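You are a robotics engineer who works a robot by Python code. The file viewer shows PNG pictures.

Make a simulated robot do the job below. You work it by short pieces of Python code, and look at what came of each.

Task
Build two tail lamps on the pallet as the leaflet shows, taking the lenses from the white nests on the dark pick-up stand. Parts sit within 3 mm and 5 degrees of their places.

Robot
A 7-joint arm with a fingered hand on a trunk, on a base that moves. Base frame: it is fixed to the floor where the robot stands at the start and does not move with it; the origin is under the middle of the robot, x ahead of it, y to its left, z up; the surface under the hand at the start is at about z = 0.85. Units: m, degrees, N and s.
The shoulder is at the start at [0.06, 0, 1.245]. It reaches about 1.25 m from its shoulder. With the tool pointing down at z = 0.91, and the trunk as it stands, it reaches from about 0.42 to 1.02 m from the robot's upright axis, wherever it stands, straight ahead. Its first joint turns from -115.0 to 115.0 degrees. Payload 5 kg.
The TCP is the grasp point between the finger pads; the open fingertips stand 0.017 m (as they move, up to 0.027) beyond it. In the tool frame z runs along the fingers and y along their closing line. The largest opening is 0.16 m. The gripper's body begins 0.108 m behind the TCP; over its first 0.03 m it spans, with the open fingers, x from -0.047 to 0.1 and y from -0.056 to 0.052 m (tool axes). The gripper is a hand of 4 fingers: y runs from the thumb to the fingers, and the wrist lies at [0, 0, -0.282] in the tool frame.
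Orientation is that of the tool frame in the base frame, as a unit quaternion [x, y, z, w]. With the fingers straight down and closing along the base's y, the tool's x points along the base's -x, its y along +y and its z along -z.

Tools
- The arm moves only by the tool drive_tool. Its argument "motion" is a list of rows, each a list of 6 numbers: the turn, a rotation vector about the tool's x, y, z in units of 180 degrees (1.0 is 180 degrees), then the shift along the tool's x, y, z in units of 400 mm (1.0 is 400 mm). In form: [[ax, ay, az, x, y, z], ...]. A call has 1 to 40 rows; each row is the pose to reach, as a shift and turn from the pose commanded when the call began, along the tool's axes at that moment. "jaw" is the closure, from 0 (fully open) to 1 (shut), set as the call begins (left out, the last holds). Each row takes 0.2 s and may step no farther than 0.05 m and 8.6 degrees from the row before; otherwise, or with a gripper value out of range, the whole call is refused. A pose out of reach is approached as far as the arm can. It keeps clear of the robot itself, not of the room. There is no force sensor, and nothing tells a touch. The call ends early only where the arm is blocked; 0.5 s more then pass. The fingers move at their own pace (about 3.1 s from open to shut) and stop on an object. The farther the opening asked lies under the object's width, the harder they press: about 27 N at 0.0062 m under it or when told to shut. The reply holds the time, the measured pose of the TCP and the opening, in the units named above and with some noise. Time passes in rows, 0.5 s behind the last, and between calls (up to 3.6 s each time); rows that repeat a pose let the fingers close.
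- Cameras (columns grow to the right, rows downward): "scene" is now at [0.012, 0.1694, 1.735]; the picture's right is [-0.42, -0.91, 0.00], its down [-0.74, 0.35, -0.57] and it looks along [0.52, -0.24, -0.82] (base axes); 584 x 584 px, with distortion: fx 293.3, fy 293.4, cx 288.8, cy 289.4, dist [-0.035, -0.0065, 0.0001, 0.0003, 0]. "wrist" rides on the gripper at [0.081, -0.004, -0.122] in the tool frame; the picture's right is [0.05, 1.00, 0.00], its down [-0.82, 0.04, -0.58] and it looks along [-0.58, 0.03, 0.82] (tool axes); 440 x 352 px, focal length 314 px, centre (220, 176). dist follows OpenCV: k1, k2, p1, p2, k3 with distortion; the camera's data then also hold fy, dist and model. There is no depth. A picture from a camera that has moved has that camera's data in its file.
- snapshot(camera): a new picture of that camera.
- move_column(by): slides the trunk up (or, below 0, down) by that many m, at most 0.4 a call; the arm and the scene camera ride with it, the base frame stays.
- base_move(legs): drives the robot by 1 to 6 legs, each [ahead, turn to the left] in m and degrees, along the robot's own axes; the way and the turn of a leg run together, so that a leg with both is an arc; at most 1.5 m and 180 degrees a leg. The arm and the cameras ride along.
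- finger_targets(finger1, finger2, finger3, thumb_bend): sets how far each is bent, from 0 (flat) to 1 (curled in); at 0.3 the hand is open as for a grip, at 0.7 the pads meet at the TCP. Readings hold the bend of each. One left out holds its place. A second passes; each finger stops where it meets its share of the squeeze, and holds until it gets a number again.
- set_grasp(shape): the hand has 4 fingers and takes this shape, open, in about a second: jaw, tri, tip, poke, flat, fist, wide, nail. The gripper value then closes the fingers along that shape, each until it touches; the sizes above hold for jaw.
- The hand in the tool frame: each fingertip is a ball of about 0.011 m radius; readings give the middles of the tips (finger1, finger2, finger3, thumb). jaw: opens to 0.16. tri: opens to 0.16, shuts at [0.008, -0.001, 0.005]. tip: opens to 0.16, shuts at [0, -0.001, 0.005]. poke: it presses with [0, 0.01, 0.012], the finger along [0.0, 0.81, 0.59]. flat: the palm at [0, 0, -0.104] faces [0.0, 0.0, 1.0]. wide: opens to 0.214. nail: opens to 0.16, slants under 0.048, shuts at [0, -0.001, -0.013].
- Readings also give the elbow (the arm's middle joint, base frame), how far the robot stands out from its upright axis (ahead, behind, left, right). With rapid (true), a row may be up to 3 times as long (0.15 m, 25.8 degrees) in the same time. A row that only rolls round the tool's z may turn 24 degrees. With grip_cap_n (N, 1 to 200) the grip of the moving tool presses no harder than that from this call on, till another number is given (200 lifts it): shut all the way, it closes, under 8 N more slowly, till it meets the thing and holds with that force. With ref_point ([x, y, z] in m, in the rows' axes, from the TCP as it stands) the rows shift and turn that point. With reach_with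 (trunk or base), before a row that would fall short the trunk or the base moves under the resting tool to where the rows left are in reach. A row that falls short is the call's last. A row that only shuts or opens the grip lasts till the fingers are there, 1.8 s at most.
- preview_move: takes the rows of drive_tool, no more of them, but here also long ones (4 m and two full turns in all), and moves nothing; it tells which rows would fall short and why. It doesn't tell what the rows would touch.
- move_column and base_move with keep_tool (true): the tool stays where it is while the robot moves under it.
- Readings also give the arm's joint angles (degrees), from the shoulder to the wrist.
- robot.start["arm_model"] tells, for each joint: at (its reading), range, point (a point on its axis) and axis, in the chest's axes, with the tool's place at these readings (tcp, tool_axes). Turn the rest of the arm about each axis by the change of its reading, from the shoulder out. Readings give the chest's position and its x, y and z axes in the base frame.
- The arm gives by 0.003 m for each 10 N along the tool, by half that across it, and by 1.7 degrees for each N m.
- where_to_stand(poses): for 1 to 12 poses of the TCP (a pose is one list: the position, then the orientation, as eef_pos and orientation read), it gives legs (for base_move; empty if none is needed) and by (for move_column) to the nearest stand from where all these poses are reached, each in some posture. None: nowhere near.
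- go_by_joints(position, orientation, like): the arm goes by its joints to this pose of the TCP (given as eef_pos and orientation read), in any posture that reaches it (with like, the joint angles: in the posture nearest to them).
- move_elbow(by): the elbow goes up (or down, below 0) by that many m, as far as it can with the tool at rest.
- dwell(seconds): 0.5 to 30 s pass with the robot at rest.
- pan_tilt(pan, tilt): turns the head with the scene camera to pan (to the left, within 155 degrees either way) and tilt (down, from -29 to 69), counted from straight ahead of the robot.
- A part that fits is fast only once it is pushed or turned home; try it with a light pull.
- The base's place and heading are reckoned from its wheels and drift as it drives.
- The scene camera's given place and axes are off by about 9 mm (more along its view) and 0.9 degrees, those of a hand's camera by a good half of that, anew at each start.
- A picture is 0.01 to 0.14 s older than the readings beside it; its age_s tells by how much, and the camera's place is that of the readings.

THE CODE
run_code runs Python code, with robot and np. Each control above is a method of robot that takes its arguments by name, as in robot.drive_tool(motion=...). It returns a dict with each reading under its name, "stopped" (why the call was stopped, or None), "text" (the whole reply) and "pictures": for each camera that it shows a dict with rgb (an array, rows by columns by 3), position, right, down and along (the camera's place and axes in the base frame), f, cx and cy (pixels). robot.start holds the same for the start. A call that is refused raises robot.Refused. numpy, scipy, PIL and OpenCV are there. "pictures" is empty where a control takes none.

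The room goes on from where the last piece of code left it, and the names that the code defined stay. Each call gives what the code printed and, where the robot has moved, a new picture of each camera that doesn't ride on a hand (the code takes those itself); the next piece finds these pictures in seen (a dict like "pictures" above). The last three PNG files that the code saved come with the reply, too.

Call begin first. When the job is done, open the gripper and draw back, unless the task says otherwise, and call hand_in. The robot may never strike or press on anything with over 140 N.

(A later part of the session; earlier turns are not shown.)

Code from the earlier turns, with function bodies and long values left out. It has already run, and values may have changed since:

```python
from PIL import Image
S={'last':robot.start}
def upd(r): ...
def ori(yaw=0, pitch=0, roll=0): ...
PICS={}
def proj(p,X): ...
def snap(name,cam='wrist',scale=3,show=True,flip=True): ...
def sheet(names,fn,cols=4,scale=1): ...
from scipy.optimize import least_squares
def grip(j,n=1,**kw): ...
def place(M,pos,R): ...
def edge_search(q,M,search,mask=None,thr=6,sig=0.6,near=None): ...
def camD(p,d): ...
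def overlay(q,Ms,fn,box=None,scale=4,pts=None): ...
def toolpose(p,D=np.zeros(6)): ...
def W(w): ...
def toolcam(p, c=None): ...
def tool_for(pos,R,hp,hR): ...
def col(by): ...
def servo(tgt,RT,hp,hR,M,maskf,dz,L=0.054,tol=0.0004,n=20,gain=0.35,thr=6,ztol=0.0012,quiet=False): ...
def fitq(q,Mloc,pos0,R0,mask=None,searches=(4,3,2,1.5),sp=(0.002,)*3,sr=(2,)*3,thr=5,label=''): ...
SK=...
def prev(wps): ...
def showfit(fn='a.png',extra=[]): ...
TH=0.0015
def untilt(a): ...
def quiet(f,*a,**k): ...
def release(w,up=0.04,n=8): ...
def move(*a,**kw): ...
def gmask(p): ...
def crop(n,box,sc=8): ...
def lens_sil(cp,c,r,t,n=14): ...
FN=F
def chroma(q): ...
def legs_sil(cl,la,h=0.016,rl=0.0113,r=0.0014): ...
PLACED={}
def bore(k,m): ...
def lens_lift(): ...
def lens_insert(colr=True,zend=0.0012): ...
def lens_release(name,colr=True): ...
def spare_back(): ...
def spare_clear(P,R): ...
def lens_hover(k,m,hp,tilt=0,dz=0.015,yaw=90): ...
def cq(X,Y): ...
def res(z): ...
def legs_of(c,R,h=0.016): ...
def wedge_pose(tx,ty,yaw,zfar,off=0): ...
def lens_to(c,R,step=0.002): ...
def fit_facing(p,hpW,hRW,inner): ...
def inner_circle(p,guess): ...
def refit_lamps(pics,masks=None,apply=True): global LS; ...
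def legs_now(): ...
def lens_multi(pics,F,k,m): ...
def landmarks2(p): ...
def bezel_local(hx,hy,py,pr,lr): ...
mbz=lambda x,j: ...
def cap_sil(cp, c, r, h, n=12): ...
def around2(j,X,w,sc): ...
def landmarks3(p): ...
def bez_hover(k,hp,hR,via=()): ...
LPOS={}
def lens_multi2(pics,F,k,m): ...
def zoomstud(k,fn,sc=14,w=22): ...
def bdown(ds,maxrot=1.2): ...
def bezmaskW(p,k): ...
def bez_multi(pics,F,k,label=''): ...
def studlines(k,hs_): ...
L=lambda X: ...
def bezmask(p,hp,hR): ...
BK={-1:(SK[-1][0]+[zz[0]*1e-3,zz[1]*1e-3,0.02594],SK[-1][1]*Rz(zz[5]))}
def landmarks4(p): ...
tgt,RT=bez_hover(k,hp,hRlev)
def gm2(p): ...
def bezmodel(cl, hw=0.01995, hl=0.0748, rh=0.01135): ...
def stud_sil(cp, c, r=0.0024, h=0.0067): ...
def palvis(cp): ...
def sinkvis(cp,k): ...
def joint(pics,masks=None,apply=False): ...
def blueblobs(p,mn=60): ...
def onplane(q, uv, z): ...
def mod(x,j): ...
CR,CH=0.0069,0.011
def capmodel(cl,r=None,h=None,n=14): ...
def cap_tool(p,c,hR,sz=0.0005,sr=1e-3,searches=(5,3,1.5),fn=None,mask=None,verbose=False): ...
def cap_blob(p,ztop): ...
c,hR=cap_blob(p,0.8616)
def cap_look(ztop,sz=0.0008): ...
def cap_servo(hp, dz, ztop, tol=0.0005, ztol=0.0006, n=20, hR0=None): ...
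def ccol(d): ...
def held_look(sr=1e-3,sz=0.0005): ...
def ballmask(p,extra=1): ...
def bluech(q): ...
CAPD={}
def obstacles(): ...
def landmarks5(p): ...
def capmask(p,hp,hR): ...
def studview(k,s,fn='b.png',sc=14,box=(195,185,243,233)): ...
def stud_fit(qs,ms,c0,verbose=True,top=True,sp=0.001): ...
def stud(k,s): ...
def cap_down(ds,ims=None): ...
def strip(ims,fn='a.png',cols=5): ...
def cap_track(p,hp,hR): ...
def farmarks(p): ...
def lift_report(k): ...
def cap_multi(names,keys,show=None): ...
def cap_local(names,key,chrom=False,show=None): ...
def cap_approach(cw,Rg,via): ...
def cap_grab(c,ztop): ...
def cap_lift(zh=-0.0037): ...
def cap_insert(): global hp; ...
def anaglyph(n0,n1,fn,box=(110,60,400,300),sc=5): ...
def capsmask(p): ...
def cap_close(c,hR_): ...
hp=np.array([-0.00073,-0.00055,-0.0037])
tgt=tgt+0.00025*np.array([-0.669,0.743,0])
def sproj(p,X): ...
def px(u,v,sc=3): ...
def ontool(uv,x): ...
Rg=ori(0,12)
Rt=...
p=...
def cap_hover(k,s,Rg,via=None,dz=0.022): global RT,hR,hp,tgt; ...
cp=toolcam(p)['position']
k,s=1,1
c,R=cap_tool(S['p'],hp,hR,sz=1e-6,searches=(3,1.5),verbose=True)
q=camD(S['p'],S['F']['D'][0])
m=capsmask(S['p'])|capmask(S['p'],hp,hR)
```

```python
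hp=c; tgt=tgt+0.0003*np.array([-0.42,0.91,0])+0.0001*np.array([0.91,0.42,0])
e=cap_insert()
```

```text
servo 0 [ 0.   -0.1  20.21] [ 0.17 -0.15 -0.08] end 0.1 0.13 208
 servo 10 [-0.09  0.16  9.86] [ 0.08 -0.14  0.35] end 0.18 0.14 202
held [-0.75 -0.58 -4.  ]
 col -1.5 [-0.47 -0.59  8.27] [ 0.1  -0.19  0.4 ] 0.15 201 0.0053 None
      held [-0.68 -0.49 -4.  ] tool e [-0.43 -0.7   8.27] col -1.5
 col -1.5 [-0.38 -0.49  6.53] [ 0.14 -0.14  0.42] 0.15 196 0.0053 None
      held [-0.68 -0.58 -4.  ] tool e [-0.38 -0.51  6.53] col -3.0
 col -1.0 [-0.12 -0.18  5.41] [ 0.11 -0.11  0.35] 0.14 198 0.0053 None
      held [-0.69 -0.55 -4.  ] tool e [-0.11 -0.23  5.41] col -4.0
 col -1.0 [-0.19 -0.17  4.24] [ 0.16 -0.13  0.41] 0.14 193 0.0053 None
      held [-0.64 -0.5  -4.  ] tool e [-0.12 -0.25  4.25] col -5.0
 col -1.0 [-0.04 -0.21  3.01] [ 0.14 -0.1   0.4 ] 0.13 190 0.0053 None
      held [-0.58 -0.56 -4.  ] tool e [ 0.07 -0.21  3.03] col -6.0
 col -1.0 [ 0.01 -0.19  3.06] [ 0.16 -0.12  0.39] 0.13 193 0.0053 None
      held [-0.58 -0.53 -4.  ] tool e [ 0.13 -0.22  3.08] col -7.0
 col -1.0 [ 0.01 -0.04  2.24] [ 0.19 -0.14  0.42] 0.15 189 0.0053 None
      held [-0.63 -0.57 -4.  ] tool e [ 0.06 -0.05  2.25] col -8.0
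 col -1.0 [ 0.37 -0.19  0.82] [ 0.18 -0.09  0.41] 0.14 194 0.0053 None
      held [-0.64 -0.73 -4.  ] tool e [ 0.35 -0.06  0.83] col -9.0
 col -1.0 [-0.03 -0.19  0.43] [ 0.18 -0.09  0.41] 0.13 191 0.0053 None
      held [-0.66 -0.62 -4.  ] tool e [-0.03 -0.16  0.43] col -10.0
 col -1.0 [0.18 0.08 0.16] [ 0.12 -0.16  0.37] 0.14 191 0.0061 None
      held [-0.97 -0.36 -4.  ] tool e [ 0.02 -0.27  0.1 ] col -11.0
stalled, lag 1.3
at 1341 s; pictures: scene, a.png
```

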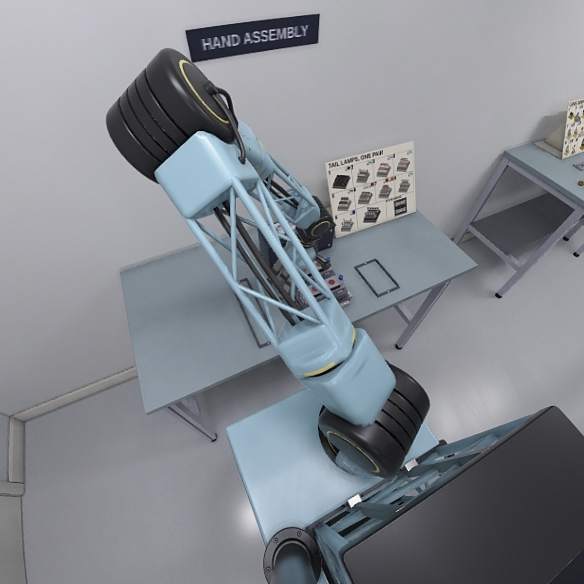

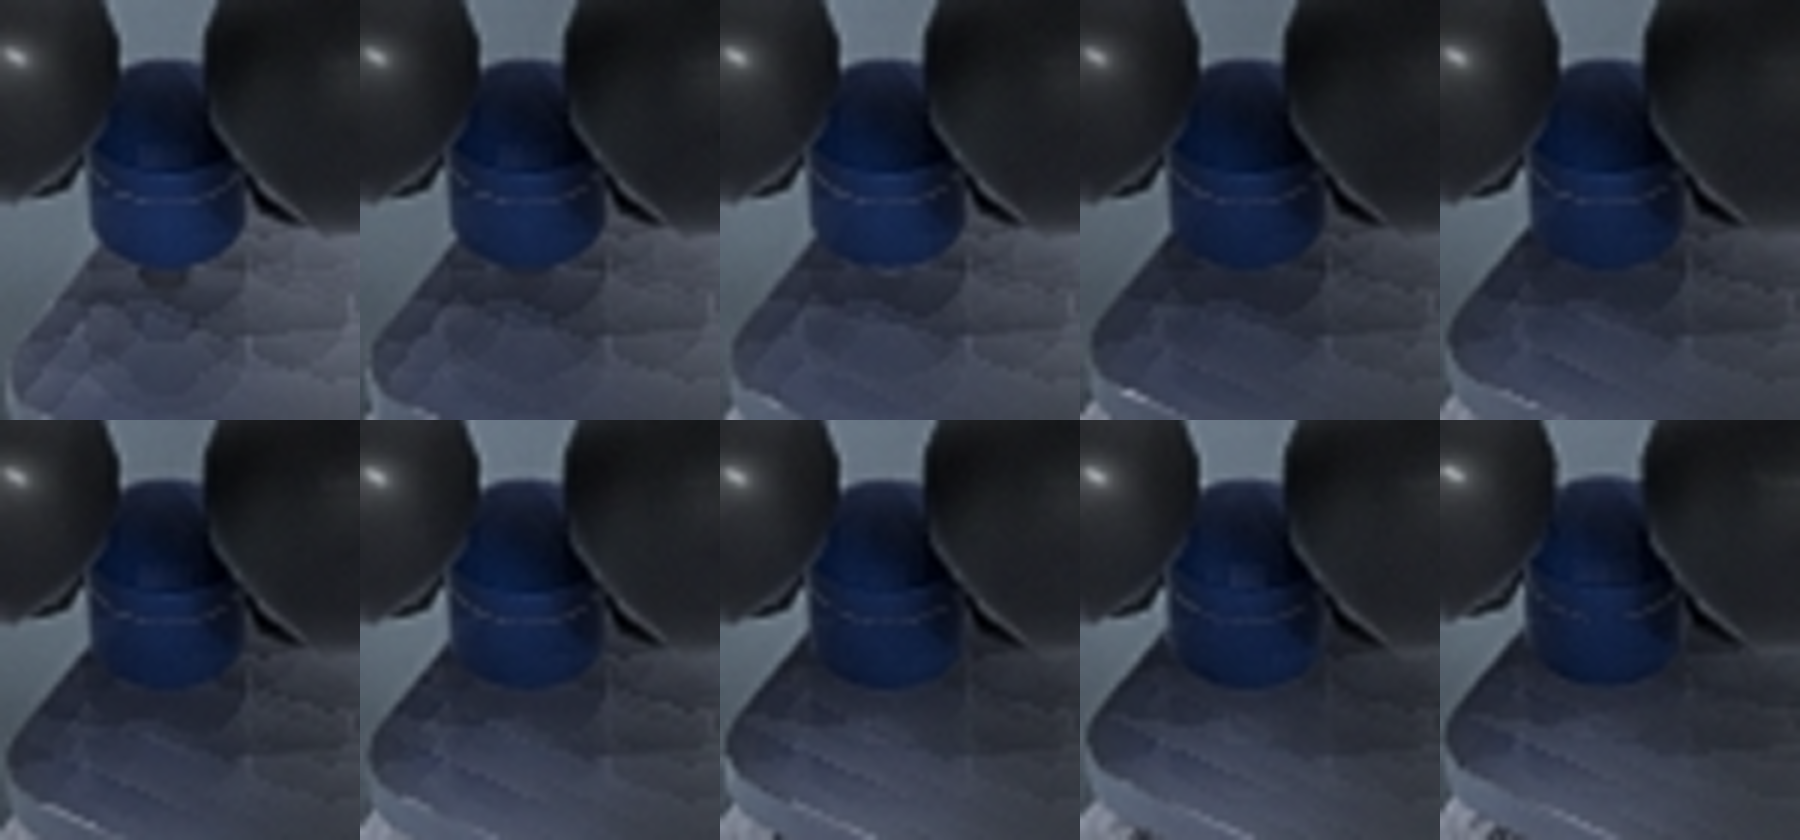

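```python
ims=[]; r=grip(1.0,2,grip_cap_n=12)
e=cap_down([-0.0015,-0.0015,-0.0012],ims)
e=cap_down([0.0052],ims); r=grip(1.0,2,grip_cap_n=6); e=cap_down([0.0006],ims); lift_report(k); snap('u0',show=False)
for i in range(3):
    e=cap_down([0.001],ims); lift_report(k)
snap('u1',show=False); anaglyph('u0','u1','b.png',box=(150,130,440,352)); strip(ims,cols=4)
```

```text
col -1.5 [ 0.4   0.01 -0.08] [ 0.15 -0.17  0.38] 0.13 190 0.0062 None
      held [-1.1  -0.38 -4.  ] tool e [ 0.13 -0.37 -0.17] col -12.5
 col -1.5 [ 0.63  0.14 -0.36] [ 0.14 -0.18  0.42] 0.14 192 0.007 None
      held [-1.34 -0.38 -4.  ] tool e [ 0.14 -0.35 -0.5 ] col -14.0
 col -1.2 [ 0.76  0.3  -0.59] [ 0.18 -0.23  0.4 ] 0.13 190 0.0076 None
      held [-1.47 -0.16 -4.  ] tool e [ 0.24 -0.44 -0.76] col -15.2
 col 5.2 [ 0.49  0.08 -0.18] [ 0.15 -0.11  0.37] 0.14 191 0.0062 None
      held [-1.12 -0.42 -4.  ] tool e [ 0.18 -0.27 -0.27] col -10.0
 col 0.6 [0.17 0.01 0.24] [ 0.2  -0.06  0.4 ] 0.12 188 0.0056 None
      held [-0.91 -0.35 -4.  ] tool e [ 0.08 -0.31  0.19] col -9.4
      >> cap e [ 0.38  0.17 -0.22] bezel end moved [ 0.32  0.17 -0.5 ]
 col 1.0 [-0.19 -0.26  0.68] [ 0.24 -0.05  0.44] 0.13 189 0.0052 None
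      held [-0.53 -0.42 -4.  ] tool e [ 0.02 -0.36  0.71] col -8.4
      >> cap e [0.06 0.05 0.02] bezel end moved [ 0.35  0.33 -0.59]
 col 1.0 [ 3.42  0.93 -2.42] [ 0.23 -0.08  0.6 ] 0.28 98 0.0051 None
      held [-0.32 -0.2  -4.  ] tool e [ 3.9   0.71 -2.35] col -7.4
      >> cap e [-0.24  0.07  0.97] bezel end moved [0.24 0.29 0.27]
 col 1.0 [-0.48 -0.29  1.17] [-0.09 -0.34  0.41] 0.2 188 0.005 None
      held [-0.32 -0.36 -4.  ] tool e [-0.07 -0.36  1.25] col -6.4
      >> cap e [ 0.08 -0.19  1.54] bezel end moved [0.58 0.14 0.52]
at 1347 s; pictures: scene, b.png, a.png
```

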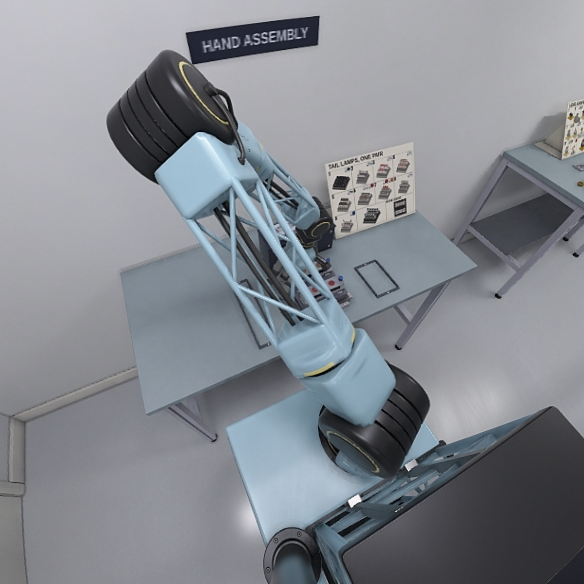

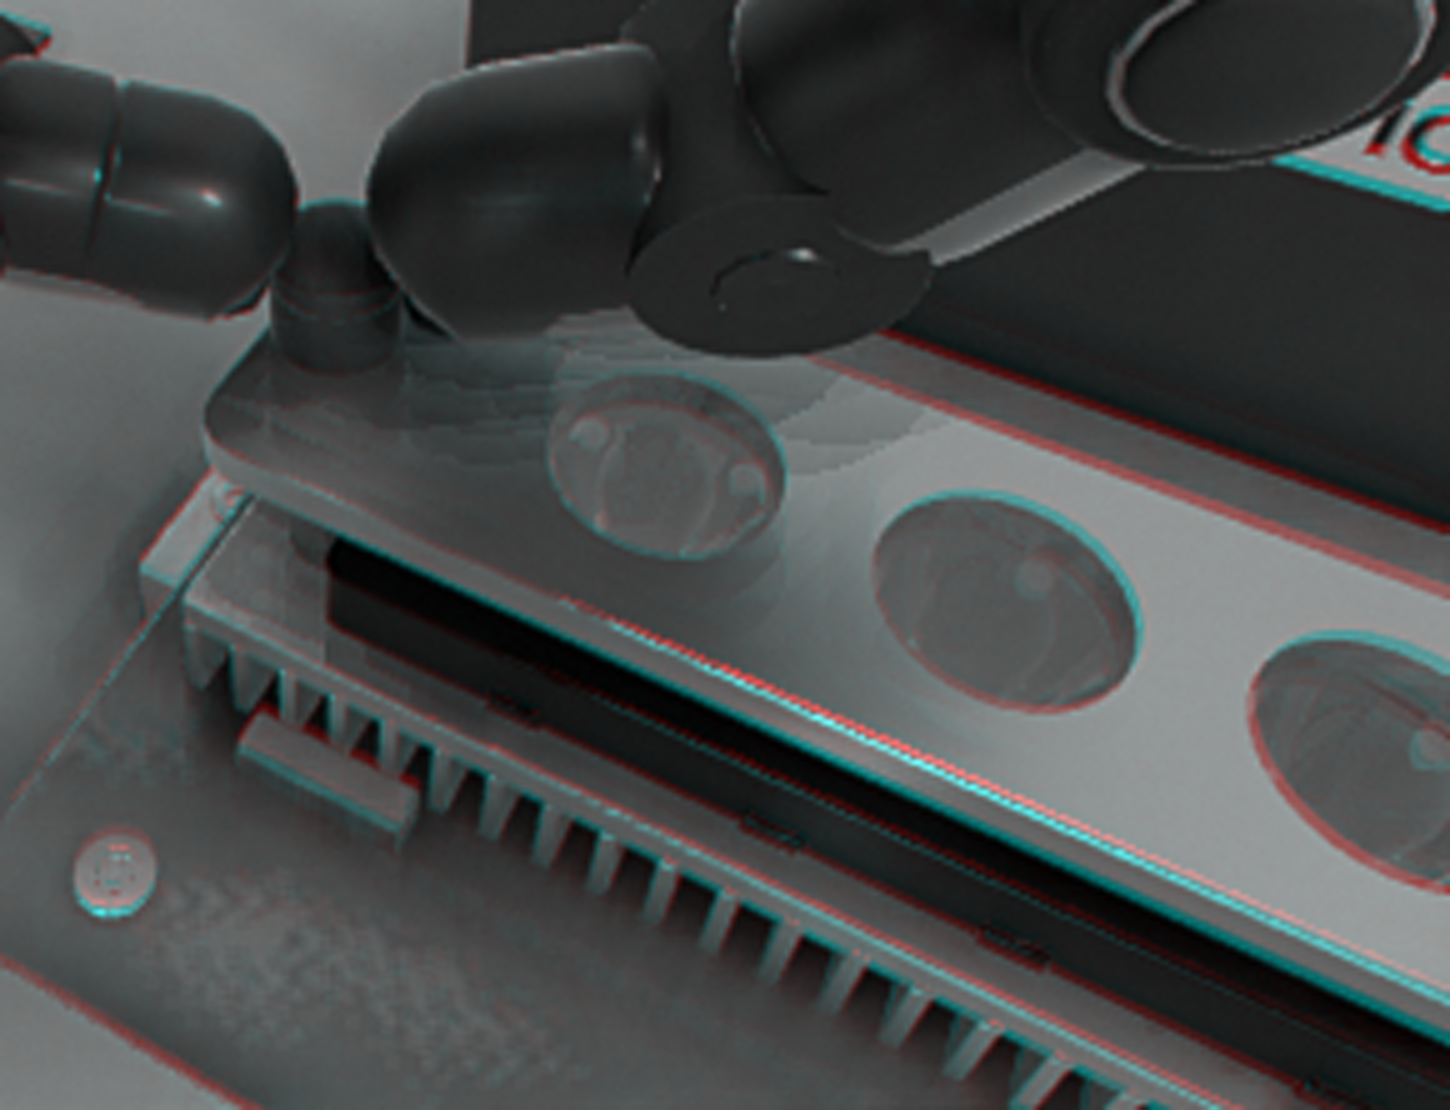

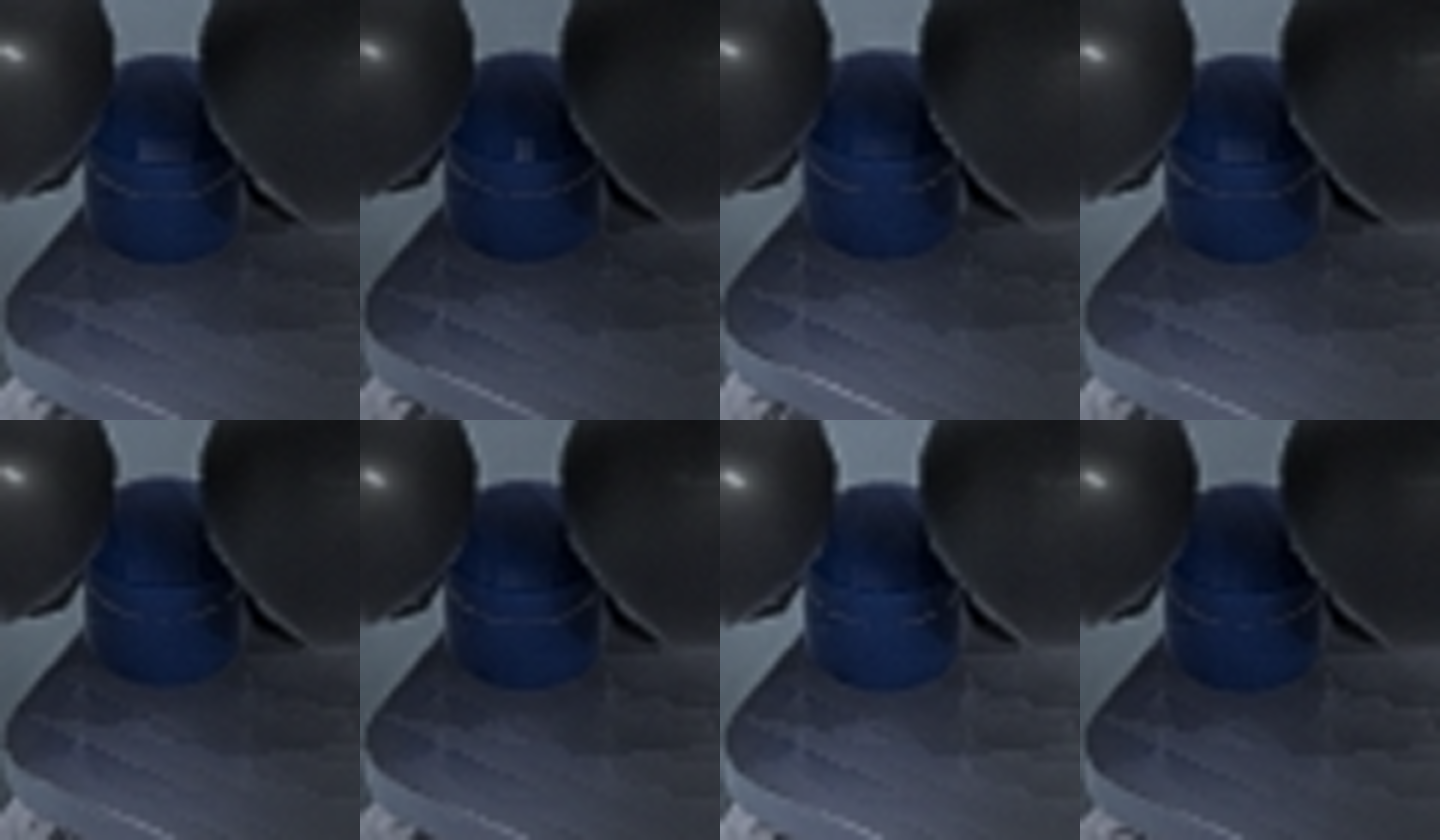

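```python
ims=[]; e=cap_down([0.001],ims); lift_report(k); snap('u1',show=False); anaglyph('u0','u1','a.png',box=(150,130,440,352))
e=cap_down([-0.0012,-0.0012,-0.0012],ims); lift_report(k)
CAPD[k,s]=True
release(0.018,0.03,n=4); snap('b')
```

```text
col 1.0 [-0.82 -0.75  6.09] [-0.22 -0.05  0.81] 0.25 139 0.005 None
      held [-0.22 -0.44 -4.  ] tool e [-0.34 -0.7   6.19] col -5.4
      >> cap e [ 0.12 -0.56  2.78] bezel end moved [ 0.74 -0.06  1.75]
 col -1.2 [-0.33 -0.39  1.73] [ 0.15 -0.12  0.34] 0.29 183 0.0049 None
      held [-0.27 -0.43 -4.  ] tool e [ 0.1  -0.37  1.81] col -6.6
 col -1.2 [-0.3  -0.39  1.14] [ 0.09 -0.07  0.38] 0.17 192 0.0049 None
      held [-0.3  -0.43 -4.  ] tool e [ 0.11 -0.39  1.22] col -7.8
 col -1.2 [-0.31 -0.31  1.  ] [ 0.14 -0.09  0.39] 0.15 194 0.0049 None
      held [-0.39 -0.34 -4.  ] tool e [ 0.06 -0.43  1.06] col -9.0
      >> cap e [-0.11  0.26  0.37] bezel end moved [ 0.27  0.6  -0.45]
0.0171
t=1353.4 pos=[0.5873, -0.1222, 0.9845] yaw/pitch/roll=[25.6, 12.2, 0.0] w=0.0175 stopped=None j=[-28.1, 42.6, -55.3, 128.4, -103.3, -43.3, -18.9] err mm [ 0.5 -1.2  0.5]
at 1353 s; pictures: scene, a.png, b.png
```

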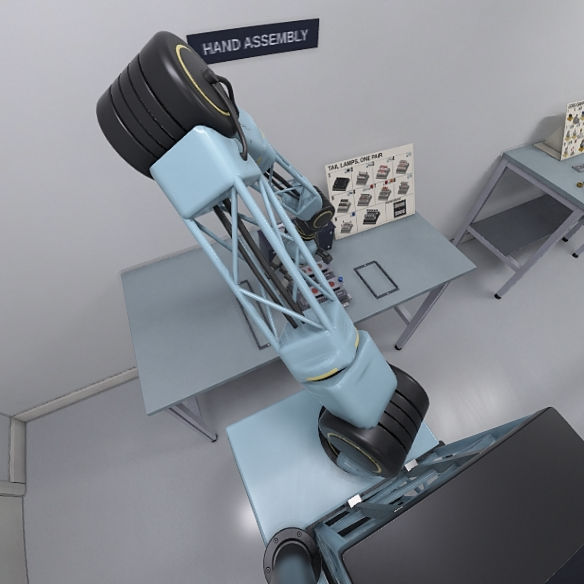

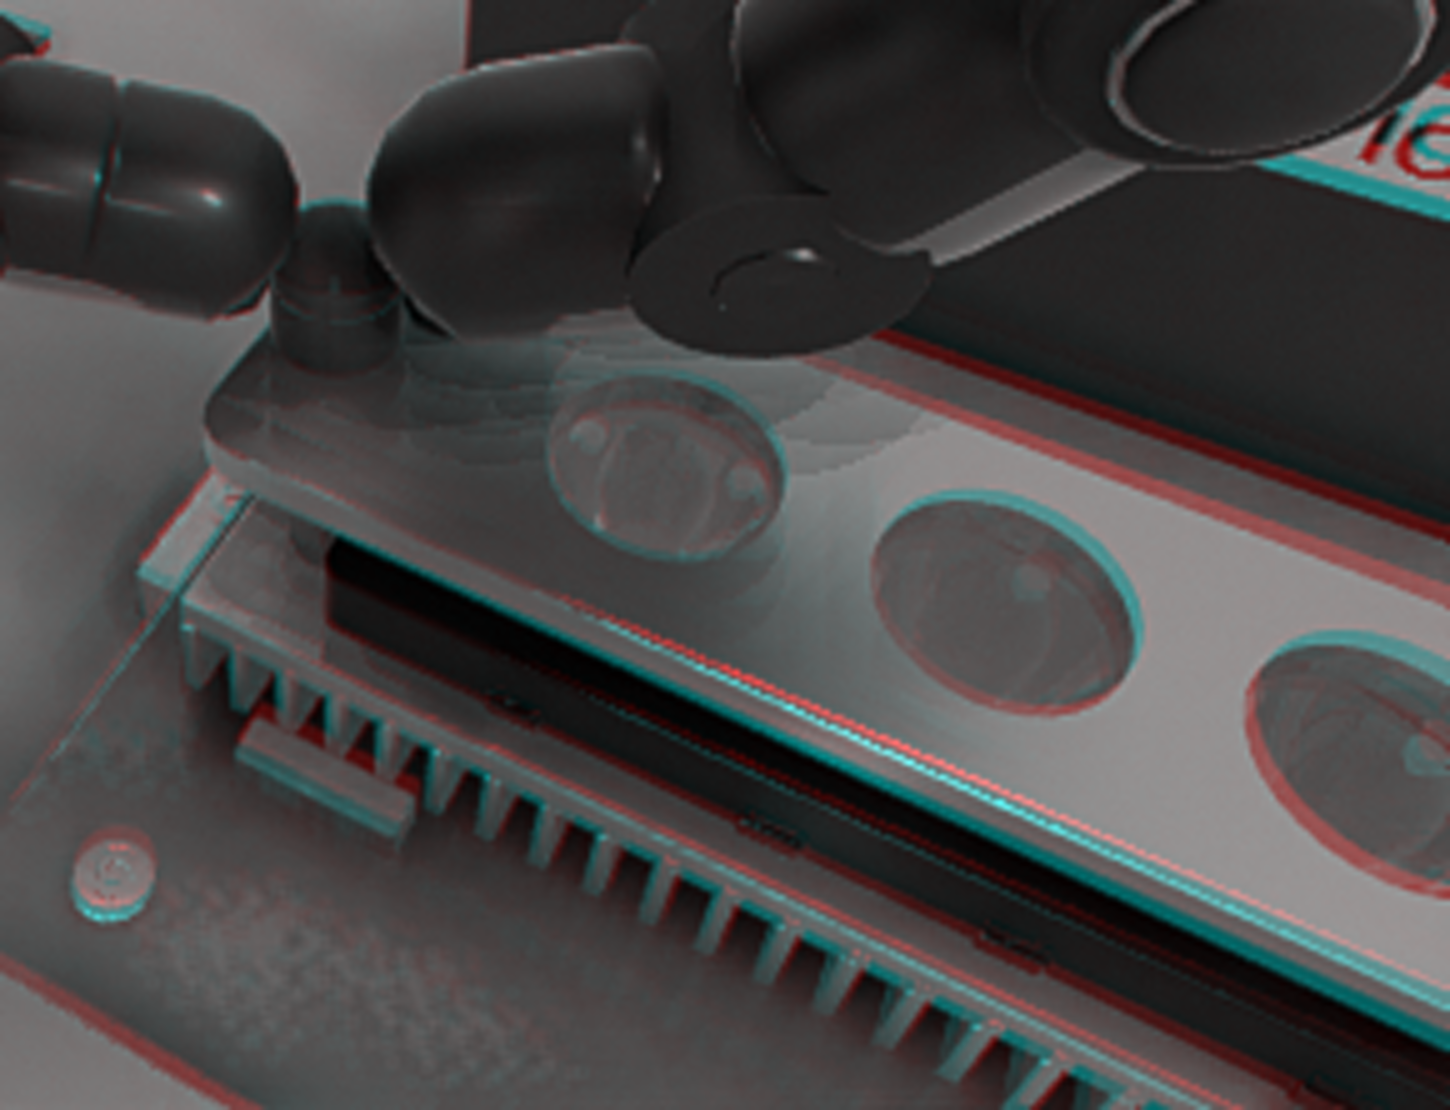

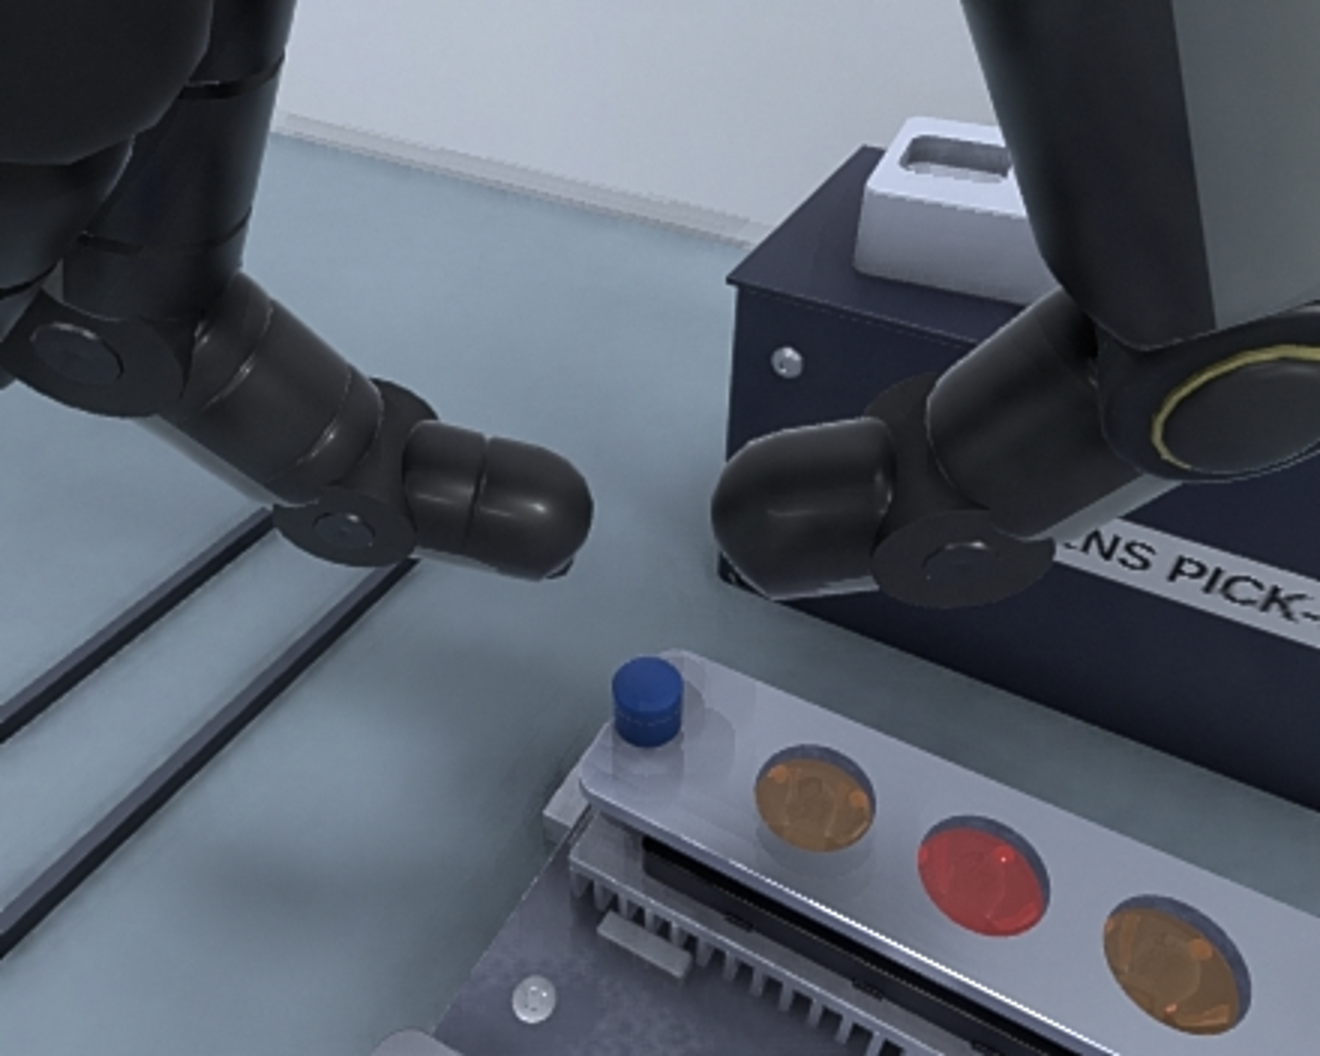

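```python
move([0.56,-0.15,1.04],ori(25),step=0.02)
r=upd(robot.set_grasp(shape='jaw')); r=grip(0.0,3,grip_cap_n=200); print(r['width'])
views=[([0.55,-0.19,1.04],0,0),([0.52,-0.19,1.04],0,0),([0.55,-0.21,1.03],45,0),([0.54,-0.23,1.04],90,0),([0.54,-0.16,1.03],90,0),([0.54,-0.24,1.01],90,25),([0.54,-0.21,1.04],130,0)]
names=[]
for i,(P,y,pt) in enumerate(views):
    t=prev([(P,ori(y,pt))])
    if 'every row' not in t: print('skip',i); continue
    move(P,ori(y,pt),step=0.03,hold=2,verbose=False); snap('F%d'%i,show=False); names.append('F%d'%i)
ps=[PICS[n] for n in names]
FJ3=joint(ps,[capsmask(p) for p in ps],apply=True)
for key in CAPD: cap_local(names,key)
print({k_:np.round(SK[k_][0],4) for k_ in SK},{k_:np.round(BK[k_][0],4) for k_ in SK})
sheet(names[:6],'a.png',cols=3,scale=1.5)
```

```text
t=1354.7 pos=[0.5606, -0.1512, 1.0401] yaw/pitch/roll=[25.1, 0.1, 0.3] w=0.0175 stopped=None j=[-35.4, 43.9, -67.0, 123.9, -124.9, -51.3, -1.1] err mm [ 0.6 -1.2  0.1]
0.1595
1 sink [-0.09  0.09  0.09] bezel-sink [ 2.600e-01 -1.000e-02  2.622e+01] rot [-0.11 -0.49 -0.36] sinkyaw -0.19
-1 sink [0.19 0.26 0.07] bezel-sink [-0.44 -0.41 26.21] rot [-0.1  -0.71 -0.29] sinkyaw -0.28
size [-0.09 -0.12 -0.05] rms 0.148 3379
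[[ 0.4 -0.4 -2.3  0.9  2.  -0.1]
 [-0.4 -0.7 -1.1  1.1  0.7 -0.2]
 [ 0.1 -0.4 -0.1 -0.1  1.4 -0.5]
 [-0.  -0.6  0.8 -0.4 -0.3 -0.6]
 [ 0.3 -0.2 -0.5 -0.7  0.5  1.2]
 [ 1.1  0.6 -0.2 -1.1 -0.3  1.1]
 [ 0.4 -0.6  0.8 -2.4 -0.4  0.5]]
cap (-1, 1) xy [ 0.06 -0.15] foot 0.37 +- 0.13 r 6.84 h 11.33 rms 0.11 920
cap (-1, -1) xy [ 0.07 -0.32] foot 0.27 +- 0.13 r 6.89 h 11.3 rms 0.11 811
cap (1, -1) xy [-0.07  0.09] foot 0.23 +- 0.14 r 6.86 h 11.25 rms 0.09 836
cap (1, 1) xy [-0.19  0.18] foot 0.56 +- 0.13 r 6.83 h 11.12 rms 0.09 945
{1: array([ 0.5858, -0.1902,  0.9114]), -1: array([ 0.4985, -0.189 ,  0.9114])} {1: array([ 0.586 , -0.1902,  0.9376]), -1: array([ 0.498 , -0.1894,  0.9377])}
at 1367 s; pictures: scene, a.png
```

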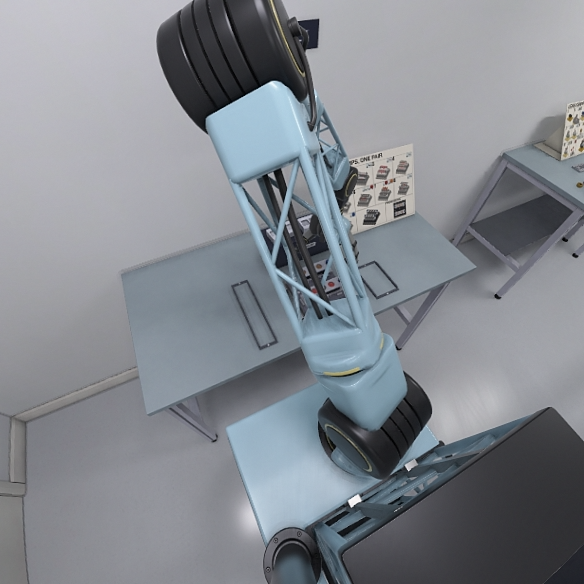

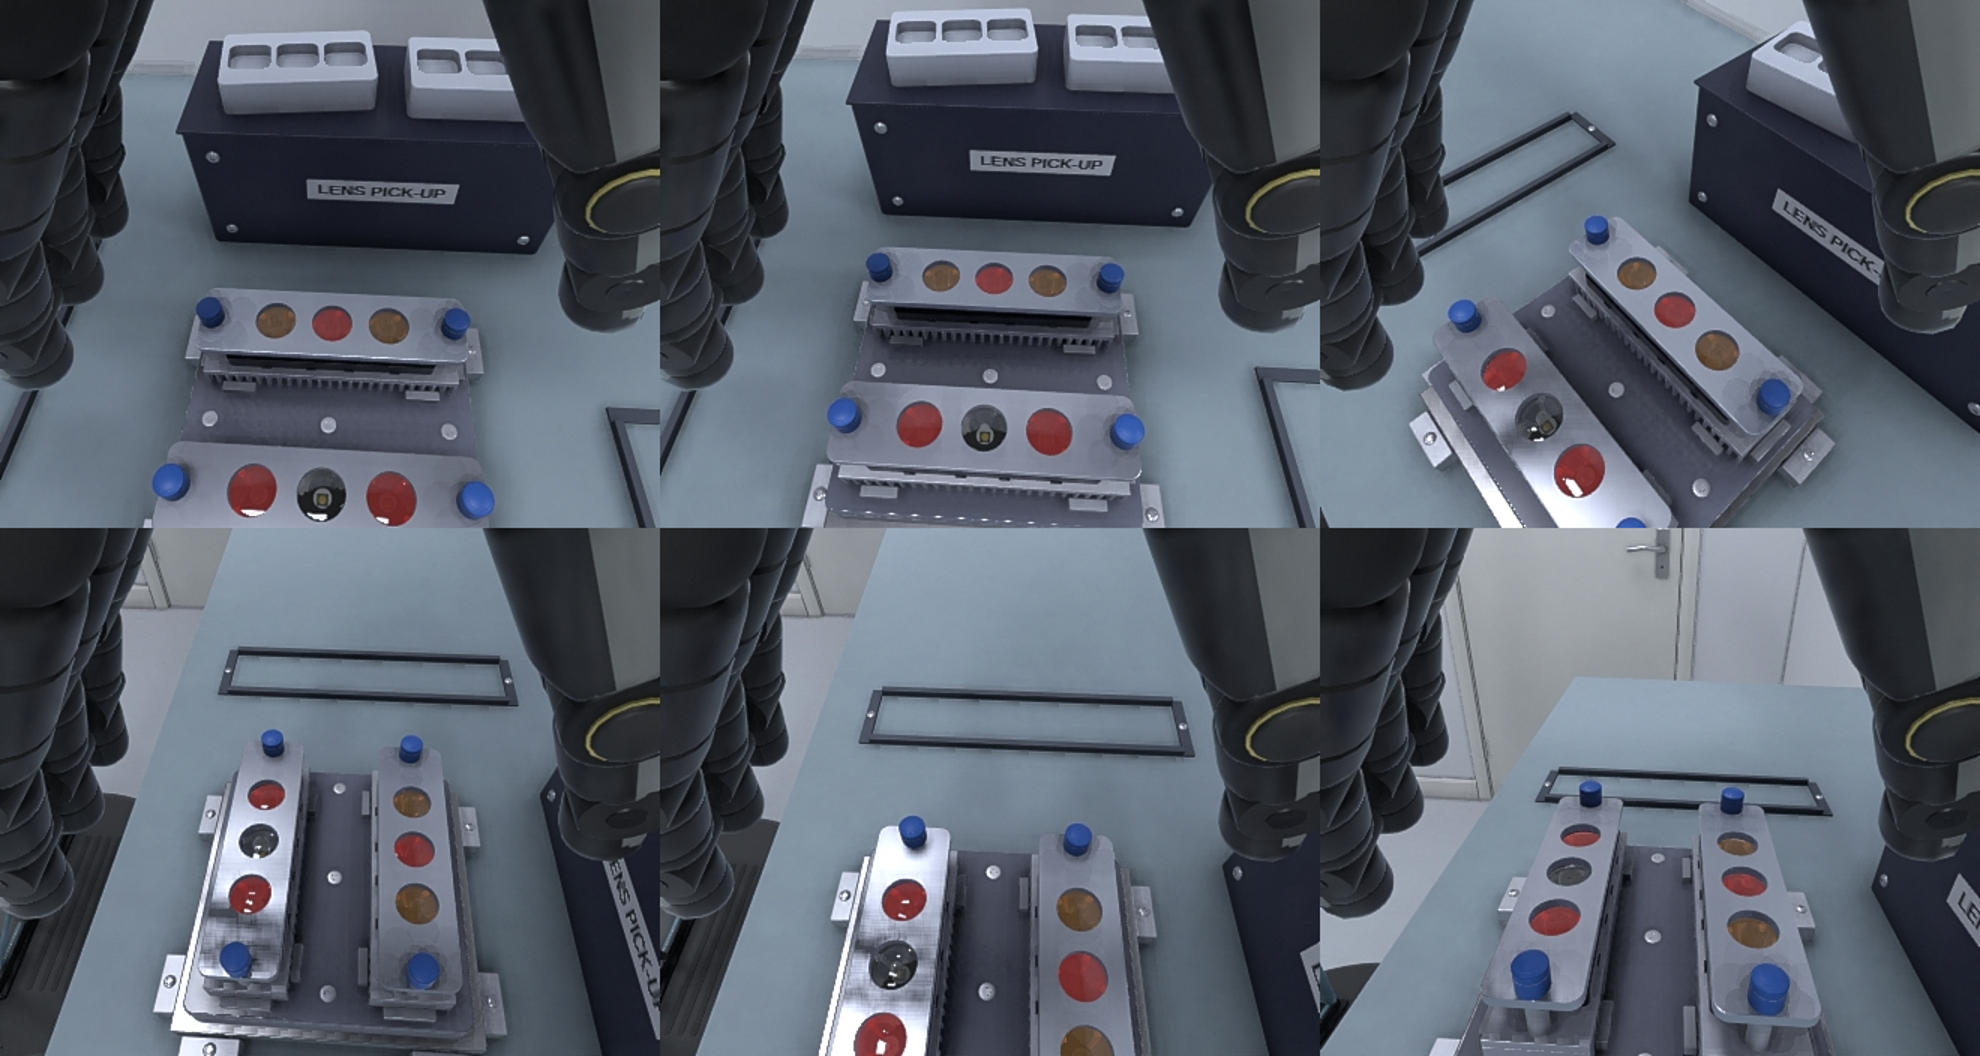

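```python
import linecache,re
print({km:(PLACED[km],np.round((c-bore(*km))*1e3,2).tolist()) for km,c in LPOS.items()})
names_=sorted([n for n in linecache.cache if re.fullmatch(r'code\d+',n)],key=lambda n:int(n[4:])); print(len(names_),names_[:3],names_[-3:])
cells={int(n[4:]):''.join(linecache.getlines(n)) for n in names_}
print([i for i,t in cells.items() if 'lens_down(' in t or 'lens_insert(' in t or 'lens_multi(' in t])
```

```text
{(-1, 1): ('red', [0.04, -0.84, 7.14]), (-1, 0): ('clear', [0.44, -0.07, 7.31]), (-1, -1): ('red', [0.58, 0.03, 7.06]), (1, 1): ('amber', [0.75, 0.28, 7.06]), (1, 0): ('red', [0.79, 0.22, 6.98]), (1, -1): ('amber', [0.79, 0.35, 6.9])}
248 ['code0', 'code1', 'code2'] ['code245', 'code246', 'code247']
[127, 128, 129, 130, 134, 135, 137, 141, 146, 156, 163, 247]
at 1367 s; pictures: none, as the robot has not moved
```

```python
ns=['L0','L1','L2','N0','o0','o1','o2','rel','w0','w1','w2','x0']
for n in ns: print(n,np.round(PICS[n]['tool'][0],3),PICS[n]['reading']['width'],PICS[n]['reading']['shape'])
strip([crop(n,(175,145,265,235),5) for n in ns],'a.png',cols=4); print(TH)
for i,t in cells.items():
    if 'TH=' in t: print(i,[l[:160] for l in t.split('\n') if 'TH=' in l])
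```

```text
L0 [ 0.756 -0.287  0.999] 0.0169 nail
L1 [ 0.76  -0.158  1.017] 0.0176 tip
L2 [ 0.759 -0.158  1.018] 0.0119 tip
N0 [ 0.759 -0.159  0.999] 0.0346 nail
o0 [ 0.759 -0.16   1.002] 0.0169 nail
o1 [ 0.76  -0.161  1.002] 0.0169 nail
o2 [ 0.759 -0.16   1.004] 0.0169 nail
rel [ 0.588 -0.19   0.931] 0.0357 nail
w0 [ 0.548 -0.189  0.997] 0.0969 nail
w1 [ 0.574 -0.215  1.004] 0.1598 nail
w2 [ 0.555 -0.191  1.022] 0.1598 nail
x0 [ 0.544 -0.215  0.985] 0.1596 nail
0.0015
49 ['k=1; TH=0.001']
55 ["MPAD=plate(0.015,0.059,0.054,0.0023); TH=0.0015; S['stack'][1]=0.0015"]
at 1367 s; pictures: a.png
```

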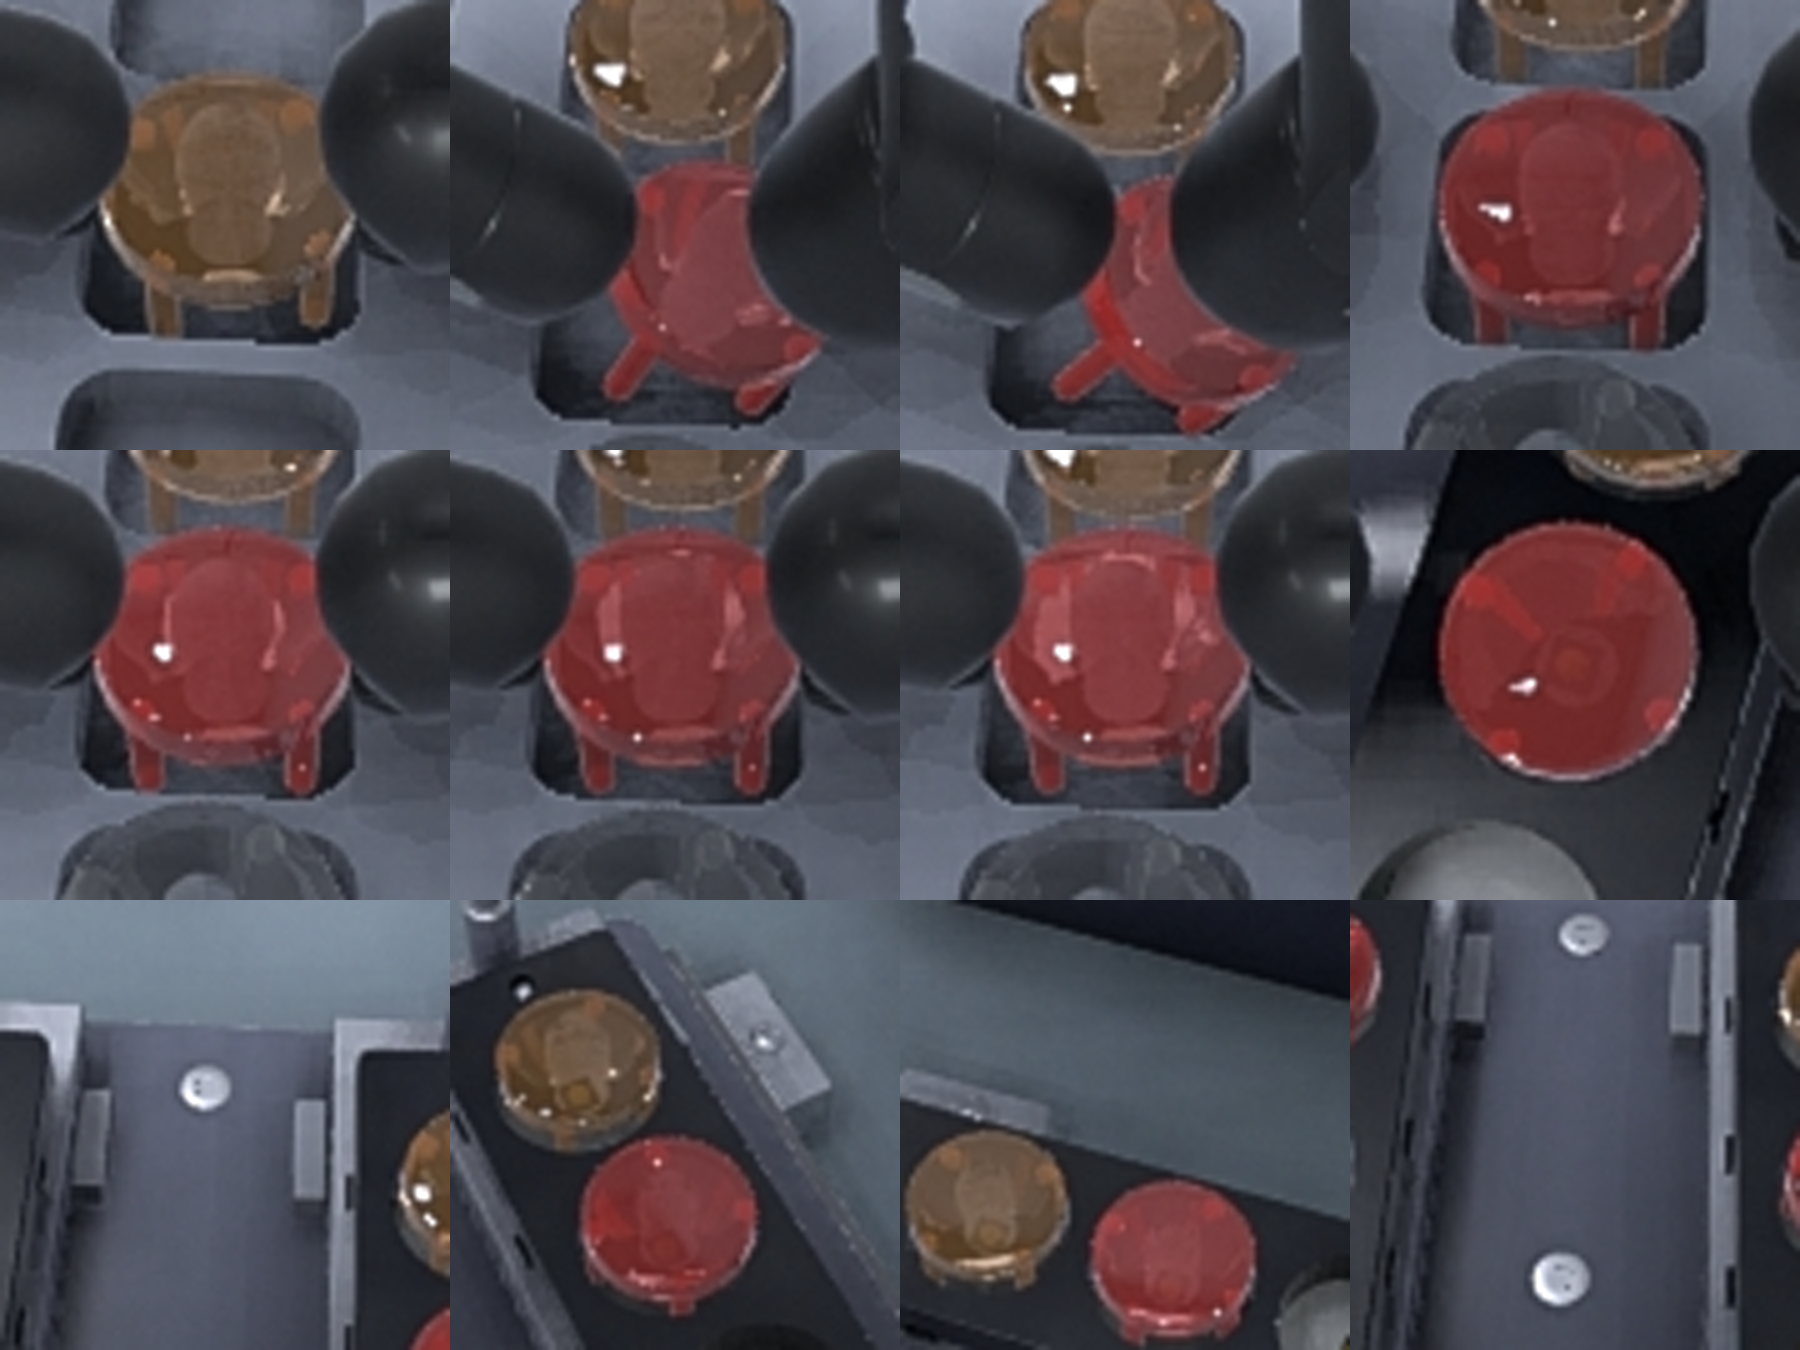

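```python
print(np.round(FN['x'][:13]*1e3,2)); ims=[]
for n in('o0','o1','o2'):
    p=PICS[n]; q=chroma(toolcam(p)); hR_=toolpose(p)[1].inv(); c0=np.array([0,-0.0016,-0.0039]); m=gmask(p); cl=hR_.inv().apply(q['position']-c0)
    c1,_=quiet(fitq,q,lens_sil(cl,np.zeros(3),0.0129,0.0039,20),c0,hR_,mask=m,searches=(4,2.5,1.5),sp=(.002,.002,1e-6),sr=(1e-3,)*3,thr=4)
    la_=max(range(0,90,2),key=lambda a:edge_search(q,place(legs_sil(cl,a),c1,hR_),0.75,None,0)[3].mean())
    z=np.zeros(3); mod=lambda z: place(legs_sil(cl,la_+z[0]*3,0.0165+z[1]*0.002,0.0113+z[2]*0.0003),c1,hR_)
    for srch in(2.5,1.5):
        e,nr,ok,_=edge_search(q,mod(z),srch,None,4); z=least_squares(lambda z:np.r_[((proj(q,mod(z)[ok,:3])-e[ok])*nr[ok]).sum(1)/.3,z],z,loss='soft_l1').x
    print(n,'leg foot below the lens top',round(16.5+2*z[1],2),'radius',round(11.3+.3*z[2],2)); ims.append(overlay(toolcam(p),[mod(z),place(lens_sil(cl,np.zeros(3),0.0129,0.0039,20),c1,hR_)],None,box=(185,150,255,222),scale=9))
strip(ims)
```

```text
[ 7.58620e+02 -1.58930e+02  5.19001e+03  7.55610e+02 -2.86540e+02
 -3.91020e+02  9.94800e+02  2.97400e+01  5.17000e+01  1.40400e+01
  1.29400e+01  8.47000e+00  3.88000e+00]
o0 leg foot below the lens top 16.0 radius 11.18
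o1 leg foot below the lens top 16.02 radius 11.15
o2 leg foot below the lens top 15.74 radius 11.17
at 1367 s; pictures: a.png
```

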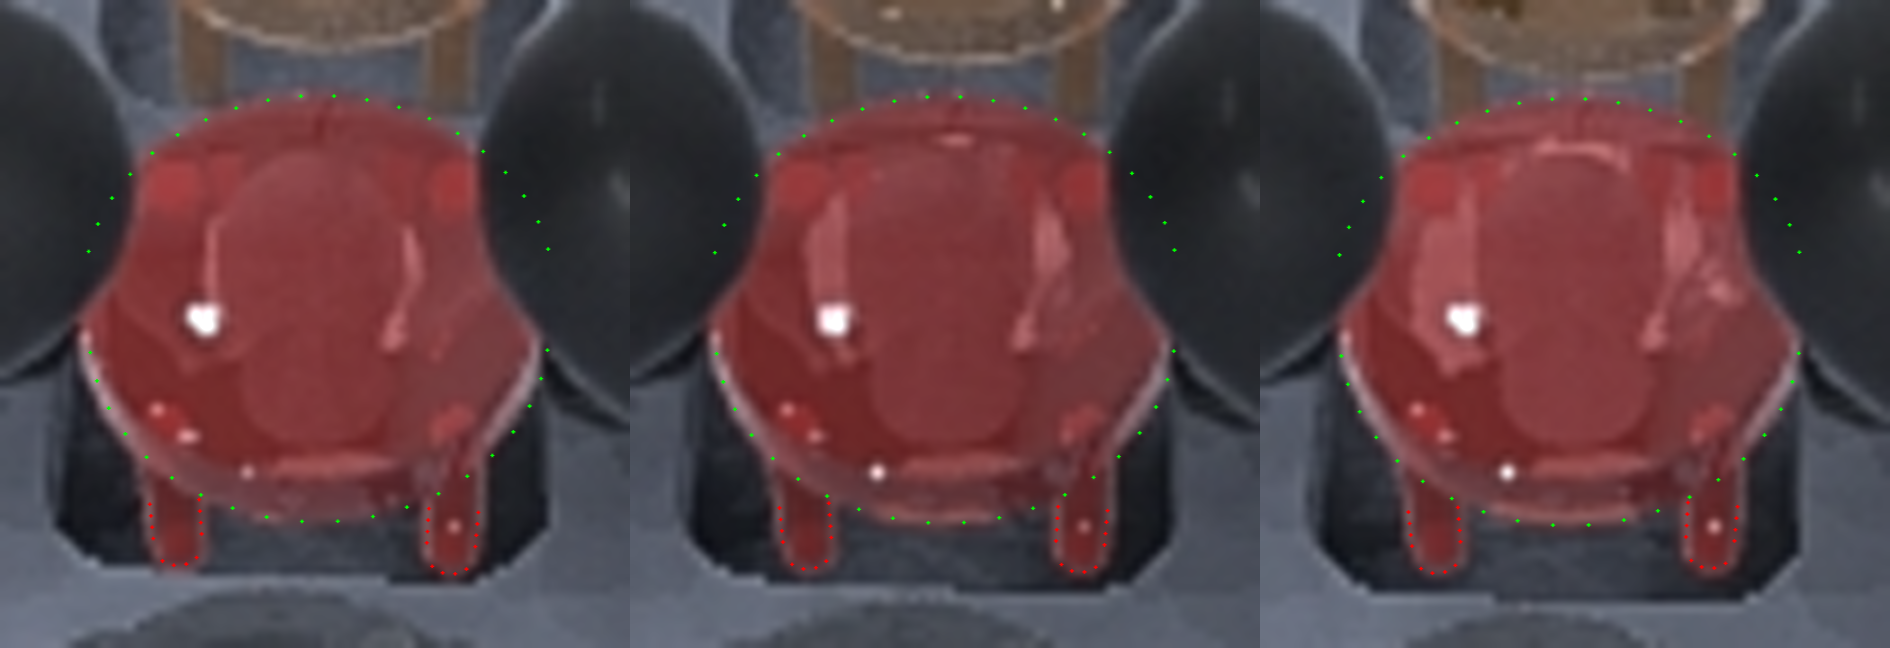

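```python
move(wps=[([0.55,-0.22,1.05],ori(65)),([0.55,-0.25,1.05],ori(0))],hold=1)
r=upd(robot.set_grasp(shape='tip')); r=grip(W(0.09),6,grip_cap_n=200); print(r['width'],r['bend'],r['fingertips'])
for i in range(3):
    r=upd(robot.finger_targets(thumb_bend=0.0)); print(r['bend'],r['fingertips'])
p=snap('a')
```

```text
t=1370.7 pos=[0.5497, -0.2514, 1.0484] yaw/pitch/roll=[-0.1, -0.1, -0.0] w=0.1595 stopped=None j=[-27.6, 53.8, -75.1, 119.9, -117.7, -61.7, 9.8] err mm [-0.3 -1.4 -1.6]
0.0915 [0.01, 0.48, 0.02, 0.47] [[0.0301, 0.1249, -0.0146], [0.0004, 0.0554, 0.0069], [-0.0298, 0.1236, -0.0132], [-0.0001, -0.0577, 0.0036]]
[0.01, 0.48, 0.02, 0.36] [[0.0301, 0.1249, -0.0146], [0.0004, 0.0554, 0.0069], [-0.03, 0.1254, -0.0154], [0.0001, -0.0901, 0.0028]]
[0.01, 0.48, 0.02, 0.24] [[0.0301, 0.1249, -0.0146], [0.0004, 0.0554, 0.0069], [-0.03, 0.1254, -0.0154], [-0.0002, -0.1146, -0.0088]]
[0.01, 0.48, 0.02, 0.31] [[0.0301, 0.1249, -0.0146], [0.0004, 0.0554, 0.0069], [-0.03, 0.1254, -0.0154], [-0.0003, -0.1135, -0.0089]]
at 1379 s; pictures: scene, a.png
```

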